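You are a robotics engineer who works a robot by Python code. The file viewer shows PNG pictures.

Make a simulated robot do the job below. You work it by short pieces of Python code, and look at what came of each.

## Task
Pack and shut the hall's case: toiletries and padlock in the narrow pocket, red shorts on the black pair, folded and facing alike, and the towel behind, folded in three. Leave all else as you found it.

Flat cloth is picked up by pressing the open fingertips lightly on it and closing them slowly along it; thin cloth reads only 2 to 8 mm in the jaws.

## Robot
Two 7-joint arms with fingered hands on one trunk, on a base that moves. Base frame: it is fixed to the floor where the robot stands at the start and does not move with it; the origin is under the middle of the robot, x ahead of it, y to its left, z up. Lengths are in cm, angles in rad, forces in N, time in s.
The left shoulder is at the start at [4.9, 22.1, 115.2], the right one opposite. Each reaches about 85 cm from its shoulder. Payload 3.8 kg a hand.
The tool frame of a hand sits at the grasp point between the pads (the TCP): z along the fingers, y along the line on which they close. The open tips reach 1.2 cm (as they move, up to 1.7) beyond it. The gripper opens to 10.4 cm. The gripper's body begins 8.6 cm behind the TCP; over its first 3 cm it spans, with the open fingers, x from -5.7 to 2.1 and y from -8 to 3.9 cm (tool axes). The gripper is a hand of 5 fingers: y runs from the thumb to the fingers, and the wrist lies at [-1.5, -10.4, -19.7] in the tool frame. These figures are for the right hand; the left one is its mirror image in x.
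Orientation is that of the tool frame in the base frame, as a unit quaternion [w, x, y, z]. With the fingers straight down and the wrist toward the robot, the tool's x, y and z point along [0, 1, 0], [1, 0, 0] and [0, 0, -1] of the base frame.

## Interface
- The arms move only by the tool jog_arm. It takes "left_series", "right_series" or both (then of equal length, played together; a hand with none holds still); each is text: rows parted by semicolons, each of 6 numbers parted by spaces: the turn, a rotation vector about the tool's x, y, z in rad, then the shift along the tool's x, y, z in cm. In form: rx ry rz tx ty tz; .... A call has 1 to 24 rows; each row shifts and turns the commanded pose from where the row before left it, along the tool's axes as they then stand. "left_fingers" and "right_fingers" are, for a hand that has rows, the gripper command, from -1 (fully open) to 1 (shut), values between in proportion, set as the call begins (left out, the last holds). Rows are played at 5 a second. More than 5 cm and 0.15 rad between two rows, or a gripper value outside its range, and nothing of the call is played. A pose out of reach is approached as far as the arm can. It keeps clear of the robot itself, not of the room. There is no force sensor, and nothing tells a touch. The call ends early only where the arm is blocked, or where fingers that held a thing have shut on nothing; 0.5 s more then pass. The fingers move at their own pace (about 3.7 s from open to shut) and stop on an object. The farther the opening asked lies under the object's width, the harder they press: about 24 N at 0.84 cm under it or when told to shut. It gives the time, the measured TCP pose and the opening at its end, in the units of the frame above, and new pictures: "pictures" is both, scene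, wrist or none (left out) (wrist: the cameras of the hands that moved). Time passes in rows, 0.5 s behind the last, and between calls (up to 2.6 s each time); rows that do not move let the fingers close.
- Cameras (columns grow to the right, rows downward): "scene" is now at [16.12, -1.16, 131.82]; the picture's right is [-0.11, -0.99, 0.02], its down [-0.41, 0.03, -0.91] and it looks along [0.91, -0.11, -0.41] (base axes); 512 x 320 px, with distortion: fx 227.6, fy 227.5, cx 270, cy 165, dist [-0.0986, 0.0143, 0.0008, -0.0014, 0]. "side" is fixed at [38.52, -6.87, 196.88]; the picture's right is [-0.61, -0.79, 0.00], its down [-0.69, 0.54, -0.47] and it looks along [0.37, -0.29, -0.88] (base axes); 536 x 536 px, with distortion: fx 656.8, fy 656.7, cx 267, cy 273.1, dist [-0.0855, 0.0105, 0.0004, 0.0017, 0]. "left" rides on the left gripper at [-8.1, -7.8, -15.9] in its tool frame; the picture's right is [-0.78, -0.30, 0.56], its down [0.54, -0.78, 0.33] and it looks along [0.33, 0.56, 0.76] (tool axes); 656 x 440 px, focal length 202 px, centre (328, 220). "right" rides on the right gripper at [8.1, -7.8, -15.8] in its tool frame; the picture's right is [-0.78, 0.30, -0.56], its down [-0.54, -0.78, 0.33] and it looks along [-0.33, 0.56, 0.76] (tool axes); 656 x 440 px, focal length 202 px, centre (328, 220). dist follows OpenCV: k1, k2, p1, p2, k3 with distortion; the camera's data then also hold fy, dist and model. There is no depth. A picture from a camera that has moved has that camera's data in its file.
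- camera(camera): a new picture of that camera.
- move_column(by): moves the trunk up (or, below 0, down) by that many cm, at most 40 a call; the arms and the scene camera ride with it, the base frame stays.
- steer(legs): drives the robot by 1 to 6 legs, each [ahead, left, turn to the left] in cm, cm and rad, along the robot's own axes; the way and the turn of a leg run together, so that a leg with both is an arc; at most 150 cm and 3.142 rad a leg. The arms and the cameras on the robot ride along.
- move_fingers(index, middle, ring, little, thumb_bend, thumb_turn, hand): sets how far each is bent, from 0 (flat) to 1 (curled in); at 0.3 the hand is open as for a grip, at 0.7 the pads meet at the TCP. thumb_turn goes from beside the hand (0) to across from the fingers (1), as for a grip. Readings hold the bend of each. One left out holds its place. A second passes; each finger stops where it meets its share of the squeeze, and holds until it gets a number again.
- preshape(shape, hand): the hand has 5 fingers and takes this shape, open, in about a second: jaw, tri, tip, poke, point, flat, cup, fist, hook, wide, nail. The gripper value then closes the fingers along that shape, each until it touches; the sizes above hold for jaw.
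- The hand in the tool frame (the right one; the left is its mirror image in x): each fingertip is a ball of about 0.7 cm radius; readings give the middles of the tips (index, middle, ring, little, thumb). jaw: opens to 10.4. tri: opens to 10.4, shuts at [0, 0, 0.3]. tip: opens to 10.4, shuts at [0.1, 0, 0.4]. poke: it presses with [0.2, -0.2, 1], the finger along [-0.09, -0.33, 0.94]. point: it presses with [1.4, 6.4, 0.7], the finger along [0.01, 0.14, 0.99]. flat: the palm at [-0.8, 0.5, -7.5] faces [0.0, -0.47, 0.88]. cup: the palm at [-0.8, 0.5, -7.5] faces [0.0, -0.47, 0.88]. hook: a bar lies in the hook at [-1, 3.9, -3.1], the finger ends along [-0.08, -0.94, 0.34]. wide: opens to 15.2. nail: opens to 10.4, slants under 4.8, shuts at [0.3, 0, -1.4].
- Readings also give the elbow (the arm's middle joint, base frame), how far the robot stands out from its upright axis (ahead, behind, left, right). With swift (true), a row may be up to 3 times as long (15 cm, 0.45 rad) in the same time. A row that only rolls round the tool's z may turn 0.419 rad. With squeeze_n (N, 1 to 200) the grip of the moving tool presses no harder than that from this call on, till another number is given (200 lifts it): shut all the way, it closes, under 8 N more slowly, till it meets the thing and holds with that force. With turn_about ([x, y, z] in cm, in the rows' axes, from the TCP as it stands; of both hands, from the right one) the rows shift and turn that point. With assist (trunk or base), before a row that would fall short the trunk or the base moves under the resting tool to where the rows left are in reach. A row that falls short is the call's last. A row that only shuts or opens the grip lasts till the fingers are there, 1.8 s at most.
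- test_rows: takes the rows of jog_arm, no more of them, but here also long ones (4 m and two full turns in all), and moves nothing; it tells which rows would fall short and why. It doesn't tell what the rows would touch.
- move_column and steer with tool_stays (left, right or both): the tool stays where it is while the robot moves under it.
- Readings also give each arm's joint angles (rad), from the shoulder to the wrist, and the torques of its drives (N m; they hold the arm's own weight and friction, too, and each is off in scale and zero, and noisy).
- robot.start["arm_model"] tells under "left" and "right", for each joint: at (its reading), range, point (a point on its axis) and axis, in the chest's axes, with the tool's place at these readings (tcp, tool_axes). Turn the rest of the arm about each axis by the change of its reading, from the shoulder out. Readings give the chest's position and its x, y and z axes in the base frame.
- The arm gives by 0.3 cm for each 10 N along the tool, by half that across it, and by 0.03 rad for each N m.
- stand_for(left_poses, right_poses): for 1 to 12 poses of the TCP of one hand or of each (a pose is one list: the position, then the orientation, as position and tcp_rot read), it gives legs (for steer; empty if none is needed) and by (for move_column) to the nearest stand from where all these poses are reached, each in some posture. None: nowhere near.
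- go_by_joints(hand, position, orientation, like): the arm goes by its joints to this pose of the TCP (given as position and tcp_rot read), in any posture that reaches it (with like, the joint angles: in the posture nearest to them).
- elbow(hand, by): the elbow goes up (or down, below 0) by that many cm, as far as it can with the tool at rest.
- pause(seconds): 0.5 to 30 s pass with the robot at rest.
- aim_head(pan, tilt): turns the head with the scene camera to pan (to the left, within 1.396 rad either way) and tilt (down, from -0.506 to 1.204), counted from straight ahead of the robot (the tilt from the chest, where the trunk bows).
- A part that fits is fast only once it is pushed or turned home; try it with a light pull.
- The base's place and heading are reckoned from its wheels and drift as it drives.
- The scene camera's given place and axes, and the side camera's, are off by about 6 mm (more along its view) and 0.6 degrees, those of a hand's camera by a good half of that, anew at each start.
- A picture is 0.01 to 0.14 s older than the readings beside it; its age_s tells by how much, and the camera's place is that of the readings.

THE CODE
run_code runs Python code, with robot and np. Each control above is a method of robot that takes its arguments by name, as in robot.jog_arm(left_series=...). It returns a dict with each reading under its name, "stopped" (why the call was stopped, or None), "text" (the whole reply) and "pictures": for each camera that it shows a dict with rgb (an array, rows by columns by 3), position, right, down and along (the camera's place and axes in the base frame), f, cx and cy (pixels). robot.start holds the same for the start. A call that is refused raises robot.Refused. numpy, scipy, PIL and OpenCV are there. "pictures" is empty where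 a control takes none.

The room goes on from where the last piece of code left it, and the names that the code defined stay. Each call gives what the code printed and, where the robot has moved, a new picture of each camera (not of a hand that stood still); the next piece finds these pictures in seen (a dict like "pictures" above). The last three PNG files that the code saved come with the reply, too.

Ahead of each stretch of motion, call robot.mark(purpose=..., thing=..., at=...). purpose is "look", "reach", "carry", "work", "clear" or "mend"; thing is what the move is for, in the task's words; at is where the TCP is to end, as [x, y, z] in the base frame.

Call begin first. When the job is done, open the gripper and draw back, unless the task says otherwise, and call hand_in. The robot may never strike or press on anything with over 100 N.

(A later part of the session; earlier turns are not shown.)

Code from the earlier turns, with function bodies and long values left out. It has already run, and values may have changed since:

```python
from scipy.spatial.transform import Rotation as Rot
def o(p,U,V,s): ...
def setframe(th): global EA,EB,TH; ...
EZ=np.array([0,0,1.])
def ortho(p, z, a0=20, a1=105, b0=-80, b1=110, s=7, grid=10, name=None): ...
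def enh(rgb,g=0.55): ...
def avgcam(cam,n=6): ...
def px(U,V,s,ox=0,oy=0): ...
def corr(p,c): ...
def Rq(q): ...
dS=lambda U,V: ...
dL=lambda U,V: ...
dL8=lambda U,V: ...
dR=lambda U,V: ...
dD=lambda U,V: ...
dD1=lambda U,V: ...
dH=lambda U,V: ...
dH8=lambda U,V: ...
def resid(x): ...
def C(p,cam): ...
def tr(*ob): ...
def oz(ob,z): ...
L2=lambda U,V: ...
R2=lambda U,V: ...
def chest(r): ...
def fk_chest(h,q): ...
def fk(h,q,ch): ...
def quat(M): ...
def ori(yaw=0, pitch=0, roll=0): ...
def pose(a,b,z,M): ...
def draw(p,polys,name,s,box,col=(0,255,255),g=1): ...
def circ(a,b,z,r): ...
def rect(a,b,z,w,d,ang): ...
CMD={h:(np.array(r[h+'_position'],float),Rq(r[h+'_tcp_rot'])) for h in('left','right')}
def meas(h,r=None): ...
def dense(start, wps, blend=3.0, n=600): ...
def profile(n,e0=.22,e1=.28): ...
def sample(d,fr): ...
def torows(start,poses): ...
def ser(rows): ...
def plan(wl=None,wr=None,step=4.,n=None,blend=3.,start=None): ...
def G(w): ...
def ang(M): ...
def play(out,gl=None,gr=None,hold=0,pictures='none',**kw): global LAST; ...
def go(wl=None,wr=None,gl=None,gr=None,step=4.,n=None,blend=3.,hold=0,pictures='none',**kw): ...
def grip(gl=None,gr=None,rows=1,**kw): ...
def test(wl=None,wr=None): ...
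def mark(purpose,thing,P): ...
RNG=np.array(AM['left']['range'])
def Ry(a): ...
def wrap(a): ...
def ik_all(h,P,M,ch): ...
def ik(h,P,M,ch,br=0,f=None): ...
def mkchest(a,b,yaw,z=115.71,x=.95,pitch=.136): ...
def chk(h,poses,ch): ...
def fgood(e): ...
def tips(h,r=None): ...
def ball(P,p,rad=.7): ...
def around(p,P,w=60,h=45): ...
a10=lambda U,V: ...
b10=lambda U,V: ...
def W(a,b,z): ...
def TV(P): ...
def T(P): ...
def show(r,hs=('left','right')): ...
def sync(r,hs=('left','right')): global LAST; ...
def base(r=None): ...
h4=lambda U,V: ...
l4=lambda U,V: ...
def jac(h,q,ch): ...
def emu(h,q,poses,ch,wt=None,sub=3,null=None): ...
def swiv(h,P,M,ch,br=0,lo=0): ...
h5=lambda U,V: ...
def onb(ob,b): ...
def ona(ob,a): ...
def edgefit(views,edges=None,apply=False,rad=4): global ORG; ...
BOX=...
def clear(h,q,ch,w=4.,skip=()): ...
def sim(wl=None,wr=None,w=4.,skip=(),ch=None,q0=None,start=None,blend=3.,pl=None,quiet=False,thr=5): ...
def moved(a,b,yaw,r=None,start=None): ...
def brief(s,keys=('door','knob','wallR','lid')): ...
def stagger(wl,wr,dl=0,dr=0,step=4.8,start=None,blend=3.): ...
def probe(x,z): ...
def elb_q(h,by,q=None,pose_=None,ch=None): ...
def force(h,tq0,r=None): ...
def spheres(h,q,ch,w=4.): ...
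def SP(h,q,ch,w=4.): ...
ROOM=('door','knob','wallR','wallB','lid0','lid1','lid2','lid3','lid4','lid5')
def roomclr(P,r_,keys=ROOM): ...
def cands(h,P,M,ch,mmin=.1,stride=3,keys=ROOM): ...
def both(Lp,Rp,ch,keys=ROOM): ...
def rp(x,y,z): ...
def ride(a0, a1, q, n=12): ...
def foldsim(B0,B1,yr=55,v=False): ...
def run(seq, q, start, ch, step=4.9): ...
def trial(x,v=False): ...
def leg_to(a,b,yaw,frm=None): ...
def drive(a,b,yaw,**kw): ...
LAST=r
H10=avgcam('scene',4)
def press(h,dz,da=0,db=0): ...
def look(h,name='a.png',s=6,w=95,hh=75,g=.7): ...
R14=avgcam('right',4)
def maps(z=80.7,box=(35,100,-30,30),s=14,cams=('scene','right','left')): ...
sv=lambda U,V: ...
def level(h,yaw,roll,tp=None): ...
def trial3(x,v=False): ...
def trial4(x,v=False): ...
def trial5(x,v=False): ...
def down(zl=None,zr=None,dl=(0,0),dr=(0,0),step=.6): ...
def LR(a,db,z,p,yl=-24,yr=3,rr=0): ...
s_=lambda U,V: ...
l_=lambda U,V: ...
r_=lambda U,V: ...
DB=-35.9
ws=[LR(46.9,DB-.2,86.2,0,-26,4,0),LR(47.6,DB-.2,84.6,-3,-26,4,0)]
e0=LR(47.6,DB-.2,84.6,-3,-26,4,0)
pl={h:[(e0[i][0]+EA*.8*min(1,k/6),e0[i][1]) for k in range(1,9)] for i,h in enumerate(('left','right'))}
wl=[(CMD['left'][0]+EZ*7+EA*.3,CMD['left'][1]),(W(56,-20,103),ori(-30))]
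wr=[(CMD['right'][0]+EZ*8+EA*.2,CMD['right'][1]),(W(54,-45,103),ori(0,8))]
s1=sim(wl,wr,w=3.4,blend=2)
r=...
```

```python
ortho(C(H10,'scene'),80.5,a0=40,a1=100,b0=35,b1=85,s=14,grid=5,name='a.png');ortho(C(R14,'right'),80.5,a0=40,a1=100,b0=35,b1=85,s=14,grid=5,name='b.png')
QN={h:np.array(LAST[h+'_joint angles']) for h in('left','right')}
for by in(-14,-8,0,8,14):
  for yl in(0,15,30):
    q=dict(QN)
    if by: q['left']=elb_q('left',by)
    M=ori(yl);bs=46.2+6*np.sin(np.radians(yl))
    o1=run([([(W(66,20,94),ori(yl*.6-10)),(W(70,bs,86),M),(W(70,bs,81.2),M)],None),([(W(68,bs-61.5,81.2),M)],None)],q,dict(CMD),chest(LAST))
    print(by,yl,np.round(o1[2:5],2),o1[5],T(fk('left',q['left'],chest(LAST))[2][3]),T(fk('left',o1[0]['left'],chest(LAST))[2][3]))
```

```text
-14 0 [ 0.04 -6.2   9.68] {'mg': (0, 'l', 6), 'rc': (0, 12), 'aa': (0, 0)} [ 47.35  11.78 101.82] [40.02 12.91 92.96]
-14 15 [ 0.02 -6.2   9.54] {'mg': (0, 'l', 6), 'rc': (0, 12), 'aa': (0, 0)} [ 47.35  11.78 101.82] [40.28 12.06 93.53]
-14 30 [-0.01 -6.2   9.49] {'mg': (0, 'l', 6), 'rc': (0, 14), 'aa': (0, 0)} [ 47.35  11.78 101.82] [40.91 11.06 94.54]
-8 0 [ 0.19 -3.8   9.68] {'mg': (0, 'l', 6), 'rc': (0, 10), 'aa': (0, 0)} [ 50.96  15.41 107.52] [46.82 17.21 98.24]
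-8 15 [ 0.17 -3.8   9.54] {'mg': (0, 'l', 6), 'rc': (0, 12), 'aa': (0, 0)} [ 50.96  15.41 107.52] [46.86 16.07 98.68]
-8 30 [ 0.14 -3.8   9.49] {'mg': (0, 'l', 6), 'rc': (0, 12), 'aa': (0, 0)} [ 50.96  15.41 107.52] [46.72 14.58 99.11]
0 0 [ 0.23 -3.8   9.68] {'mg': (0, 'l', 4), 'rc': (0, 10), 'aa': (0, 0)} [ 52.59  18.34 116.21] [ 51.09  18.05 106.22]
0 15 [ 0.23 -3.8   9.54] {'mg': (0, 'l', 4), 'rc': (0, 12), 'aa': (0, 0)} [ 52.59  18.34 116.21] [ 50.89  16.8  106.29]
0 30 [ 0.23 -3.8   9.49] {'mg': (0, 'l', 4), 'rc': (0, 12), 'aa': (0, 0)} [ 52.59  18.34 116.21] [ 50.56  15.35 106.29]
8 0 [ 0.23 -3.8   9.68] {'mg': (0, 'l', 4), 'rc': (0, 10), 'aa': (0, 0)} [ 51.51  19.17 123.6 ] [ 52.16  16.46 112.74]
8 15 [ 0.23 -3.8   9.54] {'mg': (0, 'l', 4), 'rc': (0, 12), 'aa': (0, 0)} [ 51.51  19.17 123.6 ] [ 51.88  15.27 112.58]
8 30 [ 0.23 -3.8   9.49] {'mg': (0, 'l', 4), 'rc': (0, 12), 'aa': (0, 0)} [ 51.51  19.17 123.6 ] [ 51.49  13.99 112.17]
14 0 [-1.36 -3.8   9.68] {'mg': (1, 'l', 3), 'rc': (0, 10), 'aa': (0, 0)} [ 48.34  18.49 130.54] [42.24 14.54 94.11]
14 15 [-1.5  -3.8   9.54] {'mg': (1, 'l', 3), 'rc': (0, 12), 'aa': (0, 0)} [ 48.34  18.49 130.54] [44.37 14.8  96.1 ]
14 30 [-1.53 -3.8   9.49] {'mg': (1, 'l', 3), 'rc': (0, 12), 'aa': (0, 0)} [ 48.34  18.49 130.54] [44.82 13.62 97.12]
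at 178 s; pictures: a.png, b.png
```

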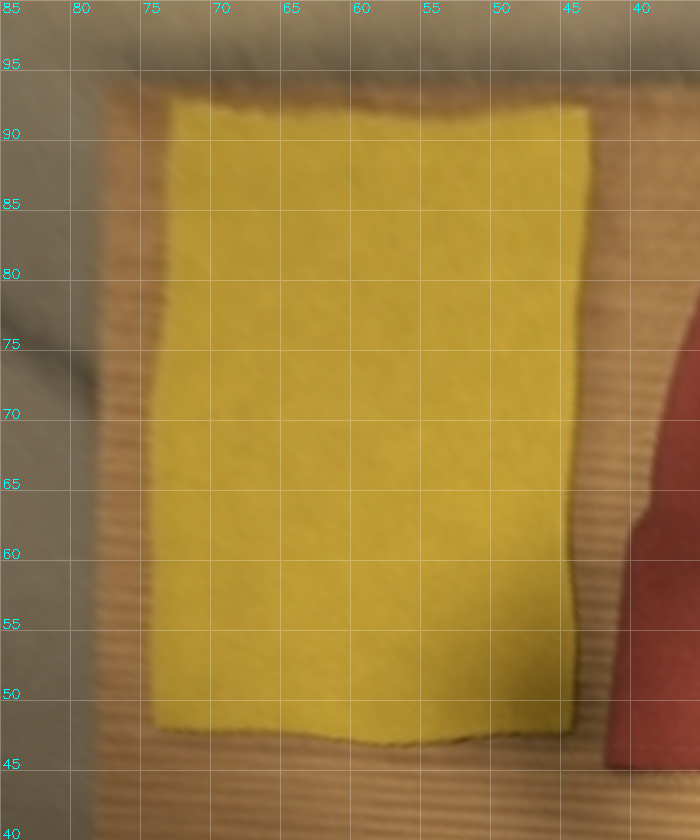

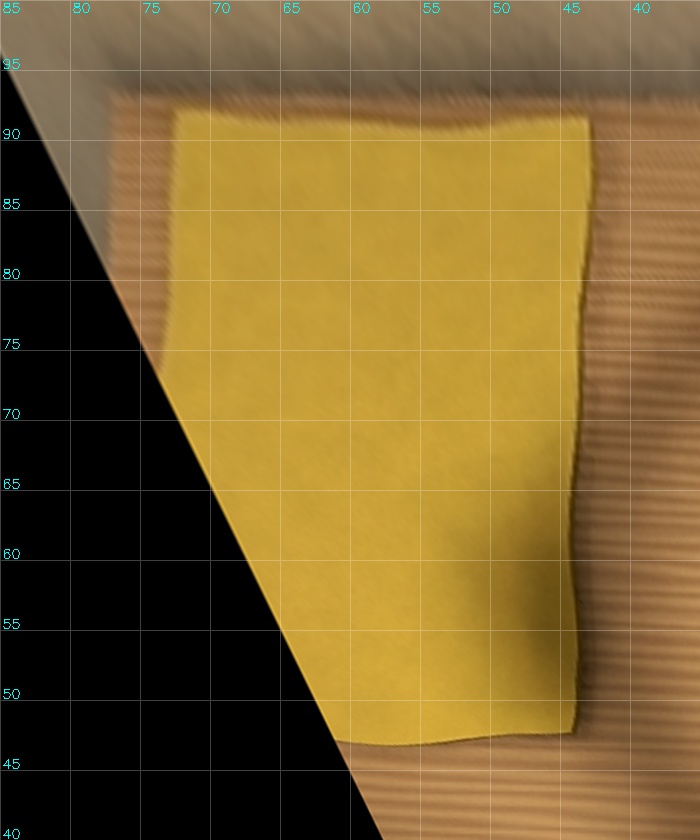

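```python
print(BOX)
p=robot.camera(camera='scene')['pictures']['scene']; s=robot.camera(camera='side')['pictures']['side']
from PIL import Image
Image.fromarray(p['rgb']).resize((1024,640)).save('sc.png'); Image.fromarray(s['rgb']).resize((1072,1072)).save('sd.png')
```

```text
{'door': ((-60, 41.8, 0), (30.4, 46, 210)), 'knob': ((20.5, 35, 90.5), (26.5, 52, 96.7)), 'wallR': ((-99, -99, 0), (199, -69.1, 250)), 'wallB': ((95.3, -99, 0), (130, 150, 250)), 'table': ((34, -68, 77), (94.2, 78.5, 80.2)), 'caseL': ((35.4, -24.85, 80), (93.2, -24.3, 89.5)), 'caseN': ((35.4, -59.6, 80), (35.9, -24.3, 89.5)), 'caseF': ((92.7, -59.6, 80), (93.2, -24.3, 89.5)), 'caseR': ((35.4, -60.2, 80), (93.2, -59.1, 90.4)), 'div': ((43.2, -59.1, 80), (43.65, -24.85, 86.2)), 'lid0': ((35.4, -68, 90), (93.2, -59.8, 96)), 'lid1': ((35.4, -68, 96), (93.2, -60.48, 102)), 'lid2': ((35.4, -68, 102), (93.2, -61.16, 108)), 'lid3': ((35.4, -68, 108), (93.2, -61.839999999999996, 114)), 'lid4': ((35.4, -68, 114), (93.2, -62.519999999999996, 120)), 'lid5': ((35.4, -68, 120), (93.2, -63.199999999999996, 125.2)), 'purple': ((38.1, -51.3, 80), (42.1, -47.3, 89.6)), 'green': ((37.9, -43.8, 80), (42.4, -39.3, 91.7)), 'handle': ((58, -24.3, 84), (71, -22, 86))}
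at 178 s; pictures: sc.png, sd.png
```

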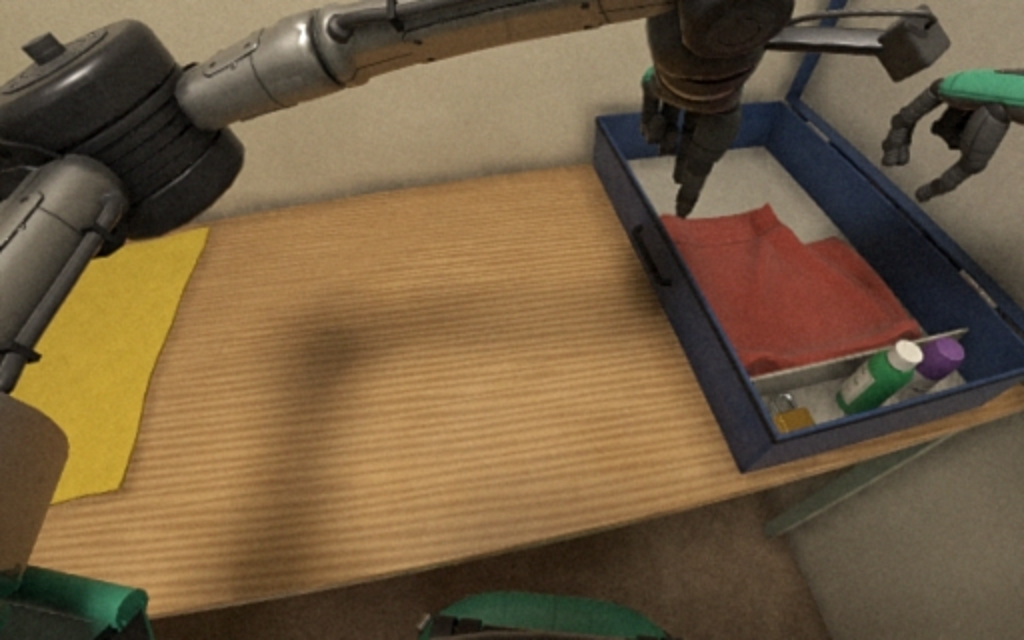

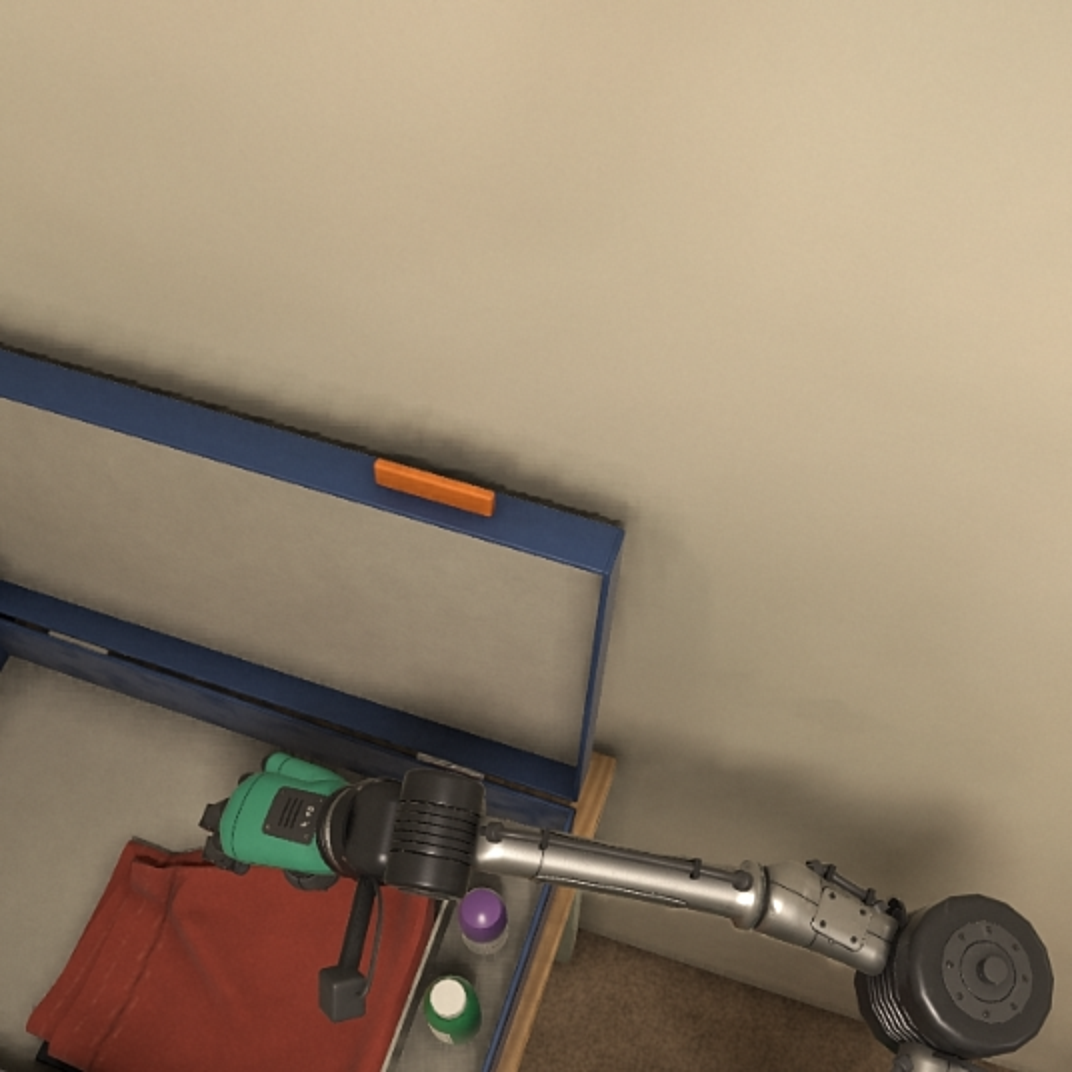

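```python
print(base(), LAST['left_joint angles'], LAST['right_joint angles'], chest(LAST), mkchest(*base()))
def scan(h,P,M,ch,w=10.4,keys=ROOM,mm=.1,cc=2.):
    s=ik_all(h,P,M,ch)
    if s is None: return None
    Q,mg,el,wv=s;out=[]
    for br in range(Q.shape[0]):
        for i in range(Q.shape[1]):
            if mg[br,i]>mm:
                c=roomclr(*SP(h,Q[br,i],ch,w),[k for k in keys if k!='wallB'])
                out.append((br,i,mg[br,i],c,T(el[i]),Q[br,i]))
    return out
for st in [(11.85,2.6,-18.1),(14,-5,-10),(14,-12,0),(10,-12,0),(8,-12,0),(14,-12,-10),(16,-12,0)]:
    ch=mkchest(*st)
    for yaw in (0,20):
        o=scan('left',W(70,47.5,81.3),ori(yaw),ch)
        if not o: print(st,yaw,'none');continue
        o=[x for x in o if x[0]==0]
        print(st,yaw,' '.join('z%.0f:c%.0f/m%.1f'%(x[4][2],x[3],x[2]) for x in o[::max(1,len(o)//12)]))
```

```text
[ 11.85   2.62 -18.06] [1.714, 0.278, -1.367, 1.777, 1.007, -1.571, 1.229] [1.501, 1.395, -1.182, 1.888, 1.445, -0.991, 0.206] (array([  9.35,   9.29, 115.86]), array([[ 0.95, -0.28,  0.13],
       [ 0.28,  0.96,  0.04],
       [-0.13,  0.  ,  0.99]])) (array([  9.25,   9.07, 115.71]), array([[ 0.95, -0.28,  0.13],
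       [ 0.27,  0.96,  0.04],
       [-0.14,  0.  ,  0.99]]))
(11.85, 2.6, -18.1) 0 z128:c9/m0.1 z125:c11/m0.2 z121:c11/m0.4 z115:c11/m0.6 z109:c11/m0.5 z102:c11/m0.4 z96:c11/m0.5 z92:c10/m0.5 z90:c6/m0.5 z90:c0/m0.6 z92:c-4/m0.7 z97:c-6/m0.9 z102:c-4/m0.7 z109:c-4/m0.3
(11.85, 2.6, -18.1) 20 z128:c11/m0.1 z125:c11/m0.3 z120:c11/m0.4 z113:c11/m0.4 z106:c11/m0.3 z99:c11/m0.3 z94:c11/m0.4 z90:c10/m0.5 z89:c4/m0.6 z90:c-2/m0.6 z93:c-5/m0.7 z98:c-6/m0.8 z105:c-4/m0.6
(14, -5, -10) 0 z124:c15/m0.1 z121:c17/m0.3 z117:c17/m0.5 z111:c17/m0.6 z105:c17/m0.5 z100:c17/m0.5 z95:c15/m0.5 z93:c11/m0.5 z92:c5/m0.6 z93:c-1/m0.7 z96:c-4/m0.8 z101:c-5/m1.0 z106:c-6/m1.0 z112:c-6/m0.6
(14, -5, -10) 20 z125:c16/m0.1 z121:c17/m0.3 z116:c17/m0.5 z110:c17/m0.4 z104:c17/m0.4 z98:c17/m0.4 z94:c15/m0.5 z91:c11/m0.6 z91:c4/m0.7 z92:c-2/m0.7 z96:c-5/m0.9 z101:c-6/m1.0 z107:c-6/m0.9
(14, -12, 0) 0 z117:c16/m0.1 z114:c18/m0.4 z111:c20/m0.7 z107:c20/m0.6 z104:c18/m0.7 z101:c15/m0.7 z98:c11/m0.7 z98:c7/m0.7 z98:c3/m0.8 z100:c1/m0.9 z103:c1/m0.9 z106:c-0/m0.9 z110:c-1/m0.9 z114:c-1/m0.5
(14, -12, 0) 20 z120:c18/m0.1 z117:c21/m0.3 z113:c23/m0.5 z108:c22/m0.5 z103:c21/m0.5 z99:c18/m0.6 z97:c14/m0.7 z95:c9/m0.8 z96:c5/m0.8 z97:c0/m0.9 z101:c-1/m1.0 z105:c-0/m1.1 z109:c-1/m1.1 z114:c-1/m0.5
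(10, -12, 0) 0 z113:c12/m0.1 z112:c14/m0.4 z110:c14/m0.6 z107:c14/m0.6 z105:c13/m0.6 z104:c11/m0.6 z103:c8/m0.6 z102:c6/m0.6 z103:c4/m0.6 z104:c4/m0.6 z105:c3/m0.6 z108:c3/m0.6 z110:c2/m0.6 z112:c3/m0.4
(10, -12, 0) 20 z117:c16/m0.1 z114:c18/m0.4 z111:c20/m0.6 z107:c19/m0.6 z104:c17/m0.6 z101:c14/m0.7 z99:c10/m0.7 z99:c7/m0.8 z99:c3/m0.8 z101:c1/m0.8 z103:c1/m0.8 z106:c1/m0.8 z110:c1/m0.8 z113:c1/m0.5
(8, -12, 0) 0 none
(8, -12, 0) 20 z114:c14/m0.1 z112:c16/m0.4 z110:c17/m0.7 z107:c16/m0.7 z105:c14/m0.7 z103:c12/m0.7 z101:c9/m0.7 z101:c6/m0.7 z101:c4/m0.7 z103:c3/m0.7 z105:c3/m0.7 z107:c3/m0.7 z110:c2/m0.7 z112:c3/m0.5
(14, -12, -10) 0 z120:c16/m0.1 z117:c20/m0.3 z114:c23/m0.5 z109:c23/m0.7 z105:c22/m0.7 z101:c20/m0.6 z98:c16/m0.6 z96:c12/m0.6 z96:c7/m0.7 z97:c3/m0.8 z100:c-0/m0.9 z104:c1/m1.0 z108:c-1/m1.0 z112:c-1/m0.8
(14, -12, -10) 20 z123:c18/m0.1 z120:c22/m0.3 z116:c23/m0.5 z111:c23/m0.7 z105:c23/m0.6 z101:c22/m0.7 z97:c19/m0.7 z94:c14/m0.7 z94:c9/m0.7 z95:c4/m0.8 z98:c-1/m0.9 z102:c-1/m1.1 z107:c-1/m1.1 z112:c-2/m0.9
(16, -12, 0) 0 z119:c17/m0.1 z116:c20/m0.4 z112:c22/m0.6 z108:c21/m0.6 z104:c20/m0.6 z100:c17/m0.6 z97:c13/m0.6 z96:c9/m0.6 z96:c4/m0.7 z98:c0/m0.8 z101:c-0/m1.0 z105:c-1/m1.0 z109:c-2/m1.0 z114:c-2/m0.5
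(16, -12, 0) 20 z121:c19/m0.1 z117:c22/m0.4 z113:c22/m0.5 z108:c22/m0.5 z103:c21/m0.5 z99:c20/m0.5 z95:c15/m0.6 z94:c10/m0.7 z94:c5/m0.8 z96:c0/m0.9 z100:c-2/m1.0 z104:c-1/m1.1 z109:c-2/m1.2 z114:c-2/m0.4
at 178 s; pictures: none, as the robot has not moved
```

```python
import time,itertools
ALLK=[k for k in BOX];LO=np.array([BOX[k][0] for k in ALLK],float);HI=np.array([BOX[k][1] for k in ALLK],float)
_nm=[s[0] for s in spheres('left',np.array(LAST['left_joint angles']),chest(LAST))]
ARM=np.array([n in('sh','up','el','fa','wr','cam') for n in _nm]);ISROOM=np.array([k in ROOM for k in ALLK])
def clr2(h,q,ch,w=4.):
    P,r_=SP(h,q,ch,w);Pt=T(P)
    d=np.linalg.norm(np.maximum(0,np.maximum(LO[None]-Pt[:,None],Pt[:,None]-HI[None])),axis=-1)-r_[:,None]
    d=np.where(ARM[:,None],d,99);j=np.unravel_index(d.argmin(),d.shape)
    return d[j],(_nm[j[0]],ALLK[j[1]]),P,r_
def run2(seq,q,start,ch,tag=''):
    R={'mg':(9,),'rc':(99,),'aa':(99,)}
    for si,(wl,wr) in enumerate(seq):
        pl=plan(wl,wr,step=4.9,start=start);Qs={};n=len(next(iter(pl.values())))
        for h in('left','right'):
            Qs[h]=np.array([t[0] for t in emu(h,q[h],pl[h],ch,sub=2)]) if h in pl else np.array([q[h]]*n)
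            m=np.minimum(Qs[h]-RNG[:,0],RNG[:,1]-Qs[h]);m[:,3]=np.minimum(m[:,3],Qs[h][:,3]-.25)
            if m.min()<R['mg'][0]: R['mg']=(round(float(m.min()),2),tag,si,h[0],int(m.min(0).argmin())+1)
        for i in list(range(0,n,2))+[n-1]:
            S={}
            for h in Qs:
                c,nm,P,r_=clr2(h,Qs[h][i],ch);S[h]=(P,r_)
                if c<R['rc'][0]: R['rc']=(round(float(c),1),tag,si,i,h[0],nm)
            (A,ra),(B,rb)=S['left'],S['right'];d=(np.linalg.norm(A[:,None]-B[None],axis=-1)-ra[:,None]-rb).min()
            if d<R['aa'][0]: R['aa']=(round(float(d),1),tag,si,i)
        q={h:Qs[h][-1] for h in Qs};start={h:(pl[h][-1] if h in pl else start[h]) for h in Qs}
    return q,start,R
def carry(B0,B1,start):
    Rz=Rot.from_rotvec(EZ*np.radians(B1[2]-B0[2])).as_matrix();o0=W(B0[0],B0[1],0);o1=W(B1[0],B1[1],0)
    return {h:(o1+Rz@(p-o0),Rz@M) for h,(p,M) in start.items()}
def Wp(a,b,z,*o): return (W(a,b,z),ori(*o))
def two(pts,bl,br,yl=0,yr=0): return ([Wp(a,bl,z,yl,p) for a,z,p in pts],[Wp(a,br,z,yr,p) for a,z,p in pts])
def phase1(S1,el,er,a0=44.5,b0=-15,ya=15,pre=((60,-4,100,-15),(55,-32,101,10))):
    q={h:np.array(LAST[h+'_joint angles']) for h in('left','right')};ch=chest(LAST)
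    q,st,R0=run2([([Wp(*pre[0])],[Wp(*pre[1])])],q,dict(CMD),ch,'pre')
    q={'left':elb_q('left',el,q['left'],st['left'],ch) if el else q['left'],'right':elb_q('right',er,q['right'],st['right'],ch) if er else q['right']}
    st=carry(base(),S1,st);ch=mkchest(*S1)
    bl,br=b0+27.6,b0+2.7
    seq=[([Wp(70,47.5,88,ya),Wp(70,47.5,81.3,ya)],None),([Wp(70+a0-47.5,b0+3.7,81.3,ya)],None),
         ([Wp(62,b0+8,88,ya),Wp(a0+2.6,bl,86),Wp(a0+2.6,bl,81.3)],[Wp(a0+2.6,br-10,98),Wp(a0+2.6,br,88),Wp(a0+2.6,br,81.3)]),
         two([(a0+6,88,0),(a0+14,92,0),(a0+23,88,0),(a0+27,83,0),(a0+33,81.6,0),(a0+34,88,0)],bl,br)]
    q,st,R=run2(seq,q,st,ch,'S1')
    return q,st,{k:min(R0[k],R[k]) for k in R}
t=time.time()
for S1 in [(8,-12,0),(8,-15,0),(8,-12,-6),(6,-14,-6),(8,-16,-6)]:
    for el,er in[(-10,-10),(-15,-15),(-20,-15)]:
        print(S1,el,er,phase1(S1,el,er)[2])
print(time.time()-t)
```

```text
(8, -12, 0) -10 -10 {'mg': (0.04, 'S1', 2, 'r', 6), 'rc': (-3.3, 'S1', 2, 8, 'l', ('el', 'door')), 'aa': (1.6, 'S1', 2, 6)}
(8, -12, 0) -15 -15 {'mg': (-0.06, 'S1', 2, 'r', 6), 'rc': (-2.6, 'S1', 2, 6, 'l', ('el', 'knob')), 'aa': (1.6, 'S1', 2, 6)}
(8, -12, 0) -20 -15 {'mg': (-0.06, 'S1', 2, 'r', 6), 'rc': (-2.6, 'S1', 2, 6, 'l', ('el', 'knob')), 'aa': (1.6, 'S1', 2, 6)}
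(8, -15, 0) -10 -10 {'mg': (-0.01, 'S1', 2, 'r', 6), 'rc': (-0.8, 'S1', 2, 8, 'l', ('el', 'door')), 'aa': (1.9, 'S1', 2, 6)}
(8, -15, 0) -15 -15 {'mg': (-0.1, 'S1', 2, 'r', 6), 'rc': (-1.1, 'S1', 3, 2, 'r', ('el', 'caseN')), 'aa': (1.9, 'S1', 2, 6)}
(8, -15, 0) -20 -15 {'mg': (-0.1, 'S1', 2, 'r', 6), 'rc': (-1.1, 'S1', 3, 2, 'r', ('el', 'caseN')), 'aa': (1.9, 'S1', 2, 6)}
(8, -12, -6) -10 -10 {'mg': (-0.02, 'S1', 2, 'l', 4), 'rc': (-2.8, 'S1', 2, 9, 'l', ('el', 'door')), 'aa': (2.0, 'S1', 2, 6)}
(8, -12, -6) -15 -15 {'mg': (-0.03, 'S1', 2, 'r', 6), 'rc': (-2.4, 'S1', 3, 2, 'l', ('el', 'door')), 'aa': (1.9, 'S1', 2, 6)}
(8, -12, -6) -20 -15 {'mg': (-0.03, 'S1', 2, 'r', 6), 'rc': (-2.4, 'S1', 3, 2, 'l', ('el', 'door')), 'aa': (1.9, 'S1', 2, 6)}
(6, -14, -6) -10 -10 {'mg': (-0.88, 'S1', 3, 'r', 4), 'rc': (-0.7, 'S1', 3, 0, 'l', ('el', 'door')), 'aa': (2.1, 'S1', 2, 6)}
(6, -14, -6) -15 -15 {'mg': (-0.88, 'S1', 3, 'r', 4), 'rc': (-0.5, 'S1', 3, 2, 'l', ('el', 'door')), 'aa': (2.1, 'S1', 2, 6)}
(6, -14, -6) -20 -15 {'mg': (-0.88, 'S1', 3, 'r', 4), 'rc': (-0.5, 'S1', 3, 2, 'l', ('el', 'door')), 'aa': (2.1, 'S1', 2, 6)}
(8, -16, -6) -10 -10 {'mg': (-0.41, 'S1', 3, 'r', 4), 'rc': (0.9, 'S1', 0, 0, 'r', ('fa', 'lid2')), 'aa': (2.2, 'S1', 2, 8)}
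(8, -16, -6) -15 -15 {'mg': (-0.41, 'S1', 3, 'r', 4), 'rc': (0.2, 'S1', 2, 6, 'l', ('el', 'knob')), 'aa': (2.2, 'S1', 2, 8)}
(8, -16, -6) -20 -15 {'mg': (-0.41, 'S1', 3, 'r', 4), 'rc': (0.2, 'S1', 2, 6, 'l', ('el', 'knob')), 'aa': (2.2, 'S1', 2, 8)}
2.0371203422546387
at 178 s; pictures: none, as the robot has not moved
```

```python
BOX['lidfar']=((92.7,-68,90),(93.2,-59.8,125.2))
def layseq(bl=-31.2,br=-52.4,yl=-14,yr=0,b0=-17):
    pl_,pr_=b0+25.75,b0+4.55
    s=[([Wp(62,pl_,98,yl,5),Wp(64,pl_,119,yl,20),Wp(72,bl,120,yl,30),Wp(76,bl,110,yl,30)],[Wp(62,pr_,98,yr,5),Wp(64,pr_,119,yr,20),Wp(72,br,120,yr,30),Wp(76,br,110,yr,30)]),
       two([(89,97,30)],bl,br,yl,yr),two([(86,93,25),(81,87,15),(79.3,82.6,8)],bl,br,yl,yr),two([(77,98,15)],bl,br,yl,yr)]
    return s
def phaseY(S1,el,er,b0=-17,ya=15,pre=((60,-4,100,-15),(55,-30,101,5)),yl=-14,yr=0,S2=None,el2=0,er2=0,full=False):
    q={h:np.array(LAST[h+'_joint angles']) for h in('left','right')};ch=chest(LAST)
    q,st,R0=run2([([Wp(*pre[0])],[Wp(*pre[1])])],q,dict(CMD),ch,'pre')
    q={'left':elb_q('left',el,q['left'],st['left'],ch) if el else q['left'],'right':elb_q('right',er,q['right'],st['right'],ch) if er else q['right']}
    st=carry(base(),S1,st);ch=mkchest(*S1)
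    pl_,pr_=b0+25.75,b0+4.55
    seq=[([Wp(70,47.5,88,ya),Wp(70,47.5,81.3,ya)],None),([Wp(70,b0+3.7,81.3,ya)],None),
         ([Wp(69,b0+6,87,ya),Wp(62,pl_,86,yl),Wp(62,pl_,81.3,yl)],[Wp(60,pr_-10,98,yr),Wp(62,pr_,88,yr),Wp(62,pr_,81.3,yr)])]
    q,st,R1=run2(seq,q,st,ch,'S1')
    q,st,R2=run2(layseq(yl=yl,yr=yr,b0=b0),q,st,ch,'lay')
    if full: return q,st,R0,R1,R2
    return {k:min(R0[k],R1[k]) for k in R1},R2
t=time.time()
for S1 in [(16,-13,-10),(16,-16,-5),(16,-16,-12),(14,-16,-5)]:
    for el,er in[(-10,-10),(-16,-16),(-20,-20)]:
        a_,b_=phaseY(S1,el,er);print(S1,el,er,'\n   ',a_,'\n   ',b_)
print(time.time()-t)
```

```text
(16, -13, -10) -10 -10 
    {'mg': (0.17, 'S1', 2, 'r', 6), 'rc': (-2.7, 'S1', 2, 9, 'r', ('el', 'green')), 'aa': (0.6, 'S1', 2, 6)} 
    {'mg': (-0.75, 'lay', 2, 'l', 2), 'rc': (-2.4, 'lay', 0, 0, 'r', ('el', 'green')), 'aa': (1.4, 'lay', 0, 0)}
(16, -13, -10) -16 -16 
    {'mg': (0.06, 'S1', 0, 'l', 6), 'rc': (-3.6, 'S1', 2, 6, 'r', ('el', 'green')), 'aa': (0.6, 'S1', 2, 6)} 
    {'mg': (-0.75, 'lay', 2, 'l', 2), 'rc': (-3.8, 'lay', 0, 2, 'r', ('el', 'green')), 'aa': (1.4, 'lay', 0, 0)}
(16, -13, -10) -20 -20 
    {'mg': (-0.01, 'S1', 2, 'r', 6), 'rc': (-3.9, 'S1', 2, 4, 'r', ('el', 'caseN')), 'aa': (0.6, 'S1', 2, 6)} 
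    {'mg': (-0.75, 'lay', 2, 'l', 2), 'rc': (-3.4, 'lay', 0, 4, 'r', ('el', 'caseN')), 'aa': (1.4, 'lay', 0, 0)}
(16, -16, -5) -10 -10 
    {'mg': (0.11, 'S1', 2, 'r', 6), 'rc': (-4.8, 'S1', 2, 0, 'r', ('el', 'lid1')), 'aa': (0.5, 'S1', 2, 6)} 
    {'mg': (-0.03, 'lay', 0, 'r', 6), 'rc': (-5.2, 'lay', 0, 18, 'r', ('el', 'lid2')), 'aa': (1.4, 'lay', 0, 0)}
(16, -16, -5) -16 -16 
    {'mg': (0.03, 'S1', 2, 'r', 6), 'rc': (-5.2, 'S1', 2, 8, 'r', ('el', 'green')), 'aa': (0.5, 'S1', 2, 6)} 
    {'mg': (-0.78, 'lay', 2, 'l', 2), 'rc': (-5.2, 'lay', 0, 0, 'r', ('el', 'green')), 'aa': (1.4, 'lay', 0, 0)}
(16, -16, -5) -20 -20 
    {'mg': (-0.04, 'S1', 2, 'r', 6), 'rc': (-4.9, 'S1', 2, 4, 'r', ('el', 'caseN')), 'aa': (0.5, 'S1', 2, 6)} 
    {'mg': (-0.78, 'lay', 2, 'l', 2), 'rc': (-4.9, 'lay', 2, 2, 'r', ('el', 'green')), 'aa': (1.4, 'lay', 0, 0)}
(16, -16, -12) -10 -10 
    {'mg': (0.15, 'S1', 2, 'r', 6), 'rc': (-2.7, 'S1', 2, 2, 'r', ('el', 'lid1')), 'aa': (1.3, 'S1', 2, 8)} 
    {'mg': (-0.76, 'lay', 2, 'l', 2), 'rc': (-3.9, 'lay', 0, 18, 'r', ('el', 'lid2')), 'aa': (1.4, 'lay', 0, 0)}
(16, -16, -12) -16 -16 
    {'mg': (0.06, 'S1', 0, 'l', 6), 'rc': (-3.5, 'S1', 2, 8, 'r', ('el', 'green')), 'aa': (1.3, 'S1', 2, 8)} 
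    {'mg': (-0.57, 'lay', 2, 'l', 2), 'rc': (-3.3, 'lay', 0, 0, 'r', ('el', 'green')), 'aa': (1.4, 'lay', 0, 0)}
(16, -16, -12) -20 -20 
    {'mg': (0.0, 'S1', 2, 'r', 6), 'rc': (-3.4, 'S1', 2, 4, 'r', ('el', 'caseN')), 'aa': (1.3, 'S1', 2, 8)} 
    {'mg': (-0.57, 'lay', 2, 'l', 2), 'rc': (-2.8, 'lay', 2, 2, 'r', ('el', 'green')), 'aa': (1.4, 'lay', 0, 0)}
(14, -16, -5) -10 -10 
    {'mg': (0.15, 'S1', 2, 'r', 6), 'rc': (-3.6, 'S1', 2, 0, 'r', ('el', 'lid1')), 'aa': (0.4, 'S1', 2, 6)} 
    {'mg': (0.02, 'lay', 0, 'r', 6), 'rc': (-4.4, 'lay', 0, 16, 'r', ('el', 'lid2')), 'aa': (1.4, 'lay', 0, 0)}
(14, -16, -5) -16 -16 
    {'mg': (0.06, 'S1', 2, 'r', 6), 'rc': (-3.8, 'S1', 2, 8, 'r', ('el', 'green')), 'aa': (0.4, 'S1', 2, 6)} 
    {'mg': (-0.82, 'lay', 1, 'l', 2), 'rc': (-3.7, 'lay', 0, 2, 'r', ('el', 'green')), 'aa': (1.4, 'lay', 0, 0)}
(14, -16, -5) -20 -20 
    {'mg': (-0.01, 'S1', 2, 'r', 6), 'rc': (-3.9, 'S1', 2, 4, 'r', ('el', 'caseN')), 'aa': (0.4, 'S1', 2, 6)} 
    {'mg': (-0.82, 'lay', 1, 'l', 2), 'rc': (-3.3, 'lay', 2, 2, 'r', ('el', 'green')), 'aa': (1.4, 'lay', 0, 0)}
3.002737522125244
at 178 s; pictures: none, as the robot has not moved
```

```python
def ride2(B0,B1,q,st,stay=('left','right'),tag='ride',n=8):
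    R={'mg':(9,),'rc':(99,),'aa':(99,)};q=dict(q)
    for t in np.linspace(0,1,n)[1:]:
        B=np.array(B0)*(1-t)+np.array(B1)*t;ch=mkchest(*B)
        for h in q:
            if h in stay: q[h]=emu(h,q[h],[st[h]],ch)[0][0]
            m=np.minimum(q[h]-RNG[:,0],RNG[:,1]-q[h]);m[3]=min(m[3],q[h][3]-.25)
            R['mg']=min(R['mg'],(round(float(m.min()),2),tag,h[0],int(m.argmin())+1));c,nm,_,_=clr2(h,q[h],ch);R['rc']=min(R['rc'],(round(float(c),1),tag,h[0],nm))
    st2=carry(B0,B1,st)
    return q,{h:(st[h] if h in stay else st2[h]) for h in st},R
def mrg(*Rs): return {k:min((R[k] for R in Rs),key=lambda x:x[0]) for k in Rs[0]}
def phA(SA,el,er,b0=-17,ya=15,pre=((62,-4,99,-15),(58,-31,101,0)),yl=-14,yr=0,stay=('left','right')):
    q={h:np.array(LAST[h+'_joint angles']) for h in('left','right')};ch=chest(LAST)
    q,st,R0=run2([([Wp(*pre[0])],[Wp(*pre[1])])],q,dict(CMD),ch,'pre')
    q,st,Rr=ride2(base(),SA,q,st,stay);ch=mkchest(*SA)
    q={'left':elb_q('left',el,q['left'],st['left'],ch) if el else q['left'],'right':elb_q('right',er,q['right'],st['right'],ch) if er else q['right']}
    pl_,pr_=b0+25.75,b0+4.55
    seq=[([Wp(70,44,90,ya),Wp(70,47.5,85,ya),Wp(70,47.5,81.3,ya)],None),([Wp(70,b0+3.7,81.3,ya)],None),
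         ([Wp(69,b0+6,87,ya),Wp(62,pl_,86,yl),Wp(62,pl_,81.3,yl)],[Wp(60,pr_-14,98,yr),Wp(62,pr_,88,yr),Wp(62,pr_,81.3,yr)]),
         ([Wp(62,pl_,98,yl,5),Wp(64,pl_,119,yl,20)],[Wp(62,pr_,98,yr,5),Wp(64,pr_,119,yr,20)])]
    q,st,R1=run2(seq,q,st,ch,'SA')
    return q,st,mrg(R0,Rr,R1)
for SA in [(6,-12,-18),(8,-12,-18),(8,-14,-18),(6,-10,-18),(9,-12,-10),(4,-10,-25)]:
    for el in (0,-6,-10,-14):
        q,st,R=phA(SA,el,0);print(SA,el,R)
```

```text
(6, -12, -18) 0 {'mg': (0.31, 'SA', 3, 'l', 4), 'rc': (-0.3, 'SA', 0, 8, 'l', ('el', 'door')), 'aa': (-0.9, 'SA', 2, 4)}
(6, -12, -18) -6 {'mg': (0.31, 'SA', 3, 'l', 4), 'rc': (0.2, 'SA', 3, 6, 'l', ('el', 'door')), 'aa': (-0.9, 'SA', 2, 4)}
(6, -12, -18) -10 {'mg': (0.31, 'SA', 3, 'l', 4), 'rc': (0.9, 'SA', 0, 10, 'l', ('el', 'door')), 'aa': (-0.9, 'SA', 2, 4)}
(6, -12, -18) -14 {'mg': (0.31, 'SA', 0, 'l', 6), 'rc': (-1.2, 'SA', 3, 2, 'l', ('el', 'knob')), 'aa': (-0.9, 'SA', 2, 4)}
(8, -12, -18) 0 {'mg': (0.24, 'SA', 3, 'l', 4), 'rc': (-0.7, 'SA', 0, 8, 'l', ('el', 'door')), 'aa': (-0.9, 'SA', 2, 4)}
(8, -12, -18) -6 {'mg': (0.24, 'SA', 3, 'l', 4), 'rc': (0.2, 'SA', 3, 8, 'l', ('el', 'door')), 'aa': (-0.9, 'SA', 2, 4)}
(8, -12, -18) -10 {'mg': (-0.04, 'SA', 0, 'l', 2), 'rc': (1.0, 'SA', 0, 12, 'l', ('el', 'door')), 'aa': (-0.9, 'SA', 2, 4)}
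(8, -12, -18) -14 {'mg': (0.24, 'SA', 3, 'l', 4), 'rc': (-1.4, 'SA', 0, 6, 'l', ('el', 'knob')), 'aa': (-0.9, 'SA', 2, 4)}
(8, -14, -18) 0 {'mg': (0.25, 'SA', 3, 'l', 4), 'rc': (1.2, 'SA', 0, 6, 'l', ('el', 'door')), 'aa': (-0.9, 'SA', 2, 4)}
(8, -14, -18) -6 {'mg': (0.25, 'SA', 3, 'l', 4), 'rc': (2.4, 'SA', 0, 10, 'l', ('el', 'door')), 'aa': (-0.9, 'SA', 2, 4)}
(8, -14, -18) -10 {'mg': (-0.67, 'SA', 3, 'l', 2), 'rc': (2.5, 'SA', 1, 4, 'l', ('el', 'door')), 'aa': (-3.8, 'SA', 2, 6)}
(8, -14, -18) -14 {'mg': (0.25, 'SA', 3, 'l', 4), 'rc': (0.3, 'SA', 0, 8, 'l', ('el', 'knob')), 'aa': (-0.9, 'SA', 2, 4)}
(6, -10, -18) 0 {'mg': (0.3, 'SA', 3, 'l', 4), 'rc': (-2.2, 'SA', 0, 8, 'l', ('el', 'door')), 'aa': (-0.9, 'SA', 2, 4)}
(6, -10, -18) -6 {'mg': (0.3, 'SA', 3, 'l', 4), 'rc': (-1.7, 'SA', 0, 8, 'l', ('el', 'door')), 'aa': (-0.9, 'SA', 2, 4)}
(6, -10, -18) -10 {'mg': (0.3, 'SA', 3, 'l', 4), 'rc': (-1.3, 'SA', 3, 6, 'l', ('el', 'door')), 'aa': (-0.9, 'SA', 2, 4)}
(6, -10, -18) -14 {'mg': (0.29, 'SA', 0, 'l', 6), 'rc': (-2.5, 'SA', 1, 4, 'l', ('el', 'knob')), 'aa': (-0.9, 'SA', 2, 4)}
(9, -12, -10) 0 {'mg': (0.3, 'SA', 3, 'l', 4), 'rc': (-1.7, 'SA', 0, 8, 'l', ('el', 'door')), 'aa': (-0.9, 'SA', 2, 4)}
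(9, -12, -10) -6 {'mg': (0.3, 'SA', 3, 'l', 4), 'rc': (-1.7, 'SA', 0, 8, 'l', ('el', 'door')), 'aa': (-0.9, 'SA', 2, 4)}
(9, -12, -10) -10 {'mg': (0.3, 'SA', 3, 'l', 4), 'rc': (-1.7, 'SA', 0, 8, 'l', ('el', 'door')), 'aa': (-0.9, 'SA', 2, 4)}
(9, -12, -10) -14 {'mg': (0.28, 'SA', 0, 'l', 6), 'rc': (-2.1, 'SA', 3, 2, 'l', ('el', 'knob')), 'aa': (-0.9, 'SA', 2, 4)}
(4, -10, -25) 0 {'mg': (0.19, 'SA', 2, 'r', 2), 'rc': (-0.7, 'SA', 0, 8, 'l', ('el', 'door')), 'aa': (-0.9, 'SA', 2, 4)}
(4, -10, -25) -6 {'mg': (0.19, 'SA', 2, 'r', 2), 'rc': (0.8, 'SA', 3, 9, 'l', ('el', 'door')), 'aa': (-0.9, 'SA', 2, 4)}
(4, -10, -25) -10 {'mg': (0.19, 'SA', 2, 'r', 2), 'rc': (0.9, 'SA', 0, 6, 'l', ('el', 'door')), 'aa': (-1.0, 'SA', 2, 4)}
(4, -10, -25) -14 {'mg': (0.19, 'SA', 2, 'r', 2), 'rc': (-1.3, 'SA', 0, 8, 'l', ('el', 'knob')), 'aa': (-0.9, 'SA', 2, 4)}
at 178 s; pictures: none, as the robot has not moved
```

```python
def phA(SA,el,er,b0=-17,ya=15,pre=((62,-2,99,-15),(58,-27,101,0)),yl=-14,yr=0,stay=('left','right'),zl=(64,119,20)):
    q={h:np.array(LAST[h+'_joint angles']) for h in('left','right')};ch=chest(LAST)
    q,st,R0=run2([([Wp(*pre[0])],[Wp(*pre[1])])],q,dict(CMD),ch,'pre')
    q,st,Rr=ride2(base(),SA,q,st,stay);ch=mkchest(*SA)
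    q={'left':elb_q('left',el,q['left'],st['left'],ch) if el else q['left'],'right':elb_q('right',er,q['right'],st['right'],ch) if er else q['right']}
    pl_,pr_=b0+25.75,b0+4.55
    seq=[([Wp(70,44,90,ya),Wp(70,47.5,85,ya),Wp(70,47.5,81.3,ya)],None),([Wp(70,b0+3.7,81.3,ya-15)],[Wp(60,-38,101,0)]),
         ([Wp(69,b0+6,87,ya-15),Wp(62,pl_,86,yl)],None),([Wp(62,pl_,81.3,yl)],[Wp(62,pr_,88,yr),Wp(62,pr_,81.3,yr)]),
         ([Wp(62,pl_,98,yl,5),Wp(zl[0],pl_,zl[1],yl,zl[2])],[Wp(62,pr_,98,yr,5),Wp(zl[0],pr_,zl[1],yr,zl[2])])]
    q,st,R1=run2(seq,q,st,ch,'SA')
    return q,st,mrg(R0,Rr,R1)
for a in (8,11):
  for b in(-15,-17):
    for y in(-10,-18):
      for el in (0,-5):
        q,st,R=phA((a,b,y),el,0);print((a,b,y),el,R)
```

```text
(8, -15, -10) 0 {'mg': (0.35, 'ride', 'l', 4), 'rc': (0.3, 'SA', 1, 2, 'r', ('el', 'lid3')), 'aa': (1.4, 'SA', 3, 8)}
(8, -15, -10) -5 {'mg': (0.35, 'ride', 'l', 4), 'rc': (0.3, 'SA', 1, 2, 'r', ('el', 'lid3')), 'aa': (1.4, 'SA', 3, 8)}
(8, -15, -18) 0 {'mg': (0.26, 'SA', 4, 'l', 4), 'rc': (2.1, 'SA', 4, 4, 'l', ('el', 'door')), 'aa': (1.4, 'SA', 3, 8)}
(8, -15, -18) -5 {'mg': (0.26, 'SA', 4, 'l', 4), 'rc': (2.8, 'SA', 1, 2, 'r', ('el', 'lid3')), 'aa': (1.4, 'SA', 3, 8)}
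(8, -17, -10) 0 {'mg': (0.17, 'SA', 0, 'l', 4), 'rc': (-1.0, 'SA', 1, 2, 'r', ('el', 'lid3')), 'aa': (1.4, 'SA', 3, 8)}
(8, -17, -10) -5 {'mg': (0.17, 'SA', 0, 'l', 4), 'rc': (-1.0, 'SA', 1, 2, 'r', ('el', 'lid3')), 'aa': (1.4, 'SA', 3, 8)}
(8, -17, -18) 0 {'mg': (0.26, 'SA', 3, 'r', 2), 'rc': (1.5, 'SA', 1, 4, 'r', ('el', 'lid3')), 'aa': (1.4, 'SA', 3, 8)}
(8, -17, -18) -5 {'mg': (0.26, 'SA', 3, 'r', 2), 'rc': (1.5, 'SA', 1, 4, 'r', ('el', 'lid3')), 'aa': (1.4, 'SA', 3, 8)}
(11, -15, -10) 0 {'mg': (0.24, 'SA', 4, 'l', 4), 'rc': (-1.8, 'SA', 1, 2, 'r', ('el', 'lid3')), 'aa': (1.4, 'SA', 3, 8)}
(11, -15, -10) -5 {'mg': (0.24, 'SA', 4, 'l', 4), 'rc': (-1.8, 'SA', 1, 2, 'r', ('el', 'lid3')), 'aa': (1.4, 'SA', 3, 8)}
(11, -15, -18) 0 {'mg': (0.16, 'SA', 4, 'l', 4), 'rc': (0.5, 'SA', 1, 2, 'r', ('el', 'lid3')), 'aa': (1.4, 'SA', 3, 8)}
(11, -15, -18) -5 {'mg': (-58.63, 'SA', 0, 'l', 4), 'rc': (-2.0, 'SA', 0, 6, 'l', ('wr', 'table')), 'aa': (1.4, 'SA', 3, 8)}
(11, -17, -10) 0 {'mg': (0.26, 'SA', 4, 'l', 4), 'rc': (-3.2, 'SA', 1, 4, 'r', ('el', 'lid3')), 'aa': (1.4, 'SA', 3, 8)}
(11, -17, -10) -5 {'mg': (0.26, 'SA', 4, 'l', 4), 'rc': (-3.2, 'SA', 1, 4, 'r', ('el', 'lid3')), 'aa': (1.4, 'SA', 3, 8)}
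(11, -17, -18) 0 {'mg': (0.18, 'ride', 'l', 4), 'rc': (-0.8, 'SA', 1, 2, 'r', ('el', 'lid3')), 'aa': (1.4, 'SA', 3, 8)}
(11, -17, -18) -5 {'mg': (0.18, 'ride', 'l', 4), 'rc': (-0.8, 'SA', 1, 2, 'r', ('el', 'lid3')), 'aa': (1.4, 'SA', 3, 8)}
at 178 s; pictures: none, as the robot has not moved
```

```python
def phA(SA,b0=-16,ya=15,pre=(66,-37,102,0),yl=-14,yr=0,prel=None):
    q={h:np.array(LAST[h+'_joint angles']) for h in('left','right')};ch=chest(LAST)
    q,st,R0=run2([([Wp(*prel)] if prel else None,[Wp(*pre)])],q,dict(CMD),ch,'pre')
    q,st,Rr=ride2(base(),SA,q,st);ch=mkchest(*SA)
    pl_,pr_=b0+25.75,b0+4.55
    seq=[([Wp(68,10,95,0),Wp(70,42,89,ya),Wp(70,47.5,85,ya),Wp(70,47.5,81.3,ya)],None),([Wp(70,b0+3.7,81.3,ya)],None),
         ([Wp(69,b0+6,87,ya),Wp(62,pl_,86,yl)],None),([Wp(62,pl_,81.3,yl)],[Wp(63,pr_-3,97,yr),Wp(62,pr_,88,yr),Wp(62,pr_,81.3,yr)])]
    q,st,R1=run2(seq,q,st,ch,'SA')
    return q,st,mrg(R0,Rr,R1)
def phB(SA,SB,q,st,b0=-16,yl=-14,yr=0,mid=(68,-14),bl=-31.2,br=-52.4,far=(89,97,30)):
    pl_,pr_=b0+25.75,b0+4.55;ch=mkchest(*SA)
    seq=[([Wp(64,pl_,98,yl,5),Wp(68,pl_-4,120,yl,15),Wp(mid[0],mid[1],121,yl,15)],[Wp(64,pr_,98,yr,5),Wp(68,pr_-4,120,yr,15),Wp(mid[0],mid[1]-21.2,121,yr,15)])]
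    q,st,R0=run2(seq,q,st,ch,'lift')
    q,st,Rr=ride2(SA,SB,q,st);ch=mkchest(*SB)
    seq=[two([(74,121,20),(76,110,20)],bl,br,yl,yr),two([far],bl,br,yl,yr),two([(86,93,25),(81,87,15),(79.3,82.6,8)],bl,br,yl,yr),two([(77,98,15)],bl,br,yl,yr)]
    q,st,R1=run2(seq,q,st,ch,'lay')
    return q,st,mrg(R0,Rr),R1
for SA in[(8,-15.5,-18),(8,-16.5,-18),(9,-16.5,-15)]:
    q,st,R=phA(SA);print(SA,R)
SA=(8,-16,-18);qA,stA,R=phA(SA);print(R)
for SB in [(16,-6,-20),(17,-6,-14),(17,-8,-20),(17,-4,-14),(17,-8,-14),(17,-10,-22)]:
    q,st,R0,R1=phB(SA,SB,qA,stA);print(SB,R0,'\n     ',R1)
```

```text
(8, -15.5, -18) {'mg': (0.27, 'SA', 3, 'r', 2), 'rc': (2.5, 'ride', 'r', ('el', 'lid3')), 'aa': (1.4, 'SA', 3, 9)}
(8, -16.5, -18) {'mg': (0.24, 'SA', 3, 'r', 2), 'rc': (1.8, 'ride', 'r', ('el', 'lid3')), 'aa': (1.4, 'SA', 3, 9)}
(9, -16.5, -15) {'mg': (0.28, 'SA', 0, 'l', 4), 'rc': (0.1, 'ride', 'r', ('el', 'lid3')), 'aa': (1.4, 'SA', 3, 9)}
{'mg': (0.26, 'SA', 3, 'r', 2), 'rc': (2.1, 'ride', 'r', ('el', 'lid3')), 'aa': (1.4, 'SA', 3, 9)}
(16, -6, -20) {'mg': (0.23, 'ride', 'l', 6), 'rc': (3.4, 'lift', 0, 4, 'l', ('el', 'door')), 'aa': (1.4, 'lift', 0, 0)} 
      {'mg': (-1.04, 'lay', 3, 'r', 4), 'rc': (1.2, 'lay', 2, 4, 'r', ('wr', 'lid1')), 'aa': (1.2, 'lay', 1, 4)}
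(17, -6, -14) {'mg': (0.26, 'lift', 0, 'r', 2), 'rc': (2.9, 'ride', 'r', ('el', 'lid4')), 'aa': (1.4, 'lift', 0, 0)} 
      {'mg': (0.29, 'lay', 0, 'l', 6), 'rc': (0.4, 'lay', 2, 4, 'r', ('wr', 'lid1')), 'aa': (1.9, 'lay', 2, 4)}
(17, -8, -20) {'mg': (0.21, 'ride', 'l', 6), 'rc': (3.1, 'ride', 'r', ('el', 'lid4')), 'aa': (1.4, 'lift', 0, 0)} 
      {'mg': (0.23, 'lay', 0, 'l', 6), 'rc': (0.4, 'lay', 2, 4, 'r', ('wr', 'lid1')), 'aa': (1.9, 'lay', 2, 4)}
(17, -4, -14) {'mg': (0.26, 'lift', 0, 'r', 2), 'rc': (3.4, 'lift', 0, 4, 'l', ('el', 'door')), 'aa': (1.4, 'lift', 0, 0)} 
      {'mg': (0.21, 'lay', 2, 'l', 2), 'rc': (0.4, 'lay', 2, 4, 'r', ('wr', 'lid1')), 'aa': (1.9, 'lay', 2, 4)}
(17, -8, -14) {'mg': (0.26, 'lift', 0, 'r', 2), 'rc': (1.9, 'ride', 'r', ('el', 'lid4')), 'aa': (1.4, 'lift', 0, 0)} 
      {'mg': (0.29, 'lay', 0, 'l', 6), 'rc': (0.2, 'lay', 0, 7, 'r', ('fa', 'lid3')), 'aa': (1.9, 'lay', 2, 4)}
(17, -10, -22) {'mg': (0.2, 'ride', 'l', 6), 'rc': (2.4, 'ride', 'r', ('el', 'lid4')), 'aa': (1.4, 'lift', 0, 0)} 
      {'mg': (0.21, 'lay', 0, 'l', 6), 'rc': (0.2, 'lay', 0, 7, 'r', ('fa', 'lid3')), 'aa': (1.9, 'lay', 2, 4)}
at 178 s; pictures: none, as the robot has not moved
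```

```python
SA=(8,-15.5,-18.)
prel=(65,-6,98,-12)
q,st,R=phA(SA,prel=prel);print(R)
wl=[Wp(*prel)];wr=[Wp(66.5,-36,102,0)]
s_=sim(wl,wr,w=10.4)
if R['rc'][0]>2 and min(v[0] for h in s_['info'] for v in s_['info'][h][1].values())>2 and s_['aa'][0]>1.5:
    mark('reach','towel',W(70,47.5,81.3))
    r=go(wl,wr,gl=-1,gr=G(6.),step=4.)
    print(base(),T(r['left_elbow']) if 'left_elbow' in r else [k for k in r])
```

```text
{'mg': (0.27, 'SA', 3, 'r', 2), 'rc': (2.5, 'ride', 'r', ('el', 'lid3')), 'aa': (1.4, 'SA', 3, 9)}
left n 9 margin 0.44 j6@2 end q [ 1.61  0.68 -1.4   1.94  0.92 -1.54  1.32] elbow [ 51.74  30.14 113.61] {}
right n 9 margin 0.65 j4@0 end q [ 1.61  0.82 -1.25  1.48  1.27 -1.2   0.34] elbow [ 24.89 -44.99 114.18] {}
arm-arm (8.2, 'cam', 'cam', 0)
t 179.8 stopped None
  left tcp [64.88 -5.99 98.11] err [-0.12  0.01  0.11] 0.005 w 9.62 elbow [ 51.77  30.07 113.42] q [ 1.6   0.68 -1.39  1.94  0.91 -1.56  1.32] tq [11.15 -0.6   4.19  1.34 -0.82  0.03 -0.03]
  right tcp [ 66.42 -36.02 102.02] err [-0.08 -0.02  0.02] 0.006 w 5.88 elbow [ 24.85 -44.97 113.81] q [ 1.59  0.81 -1.22  1.48  1.26 -1.21  0.34] tq [21.08  1.15  7.58  0.98 -0.43  0.9  -0.05]
[ 11.85   2.62 -18.06] [ 51.77  30.07 113.42]
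at 180 s; pictures: scene, right, left, side
```

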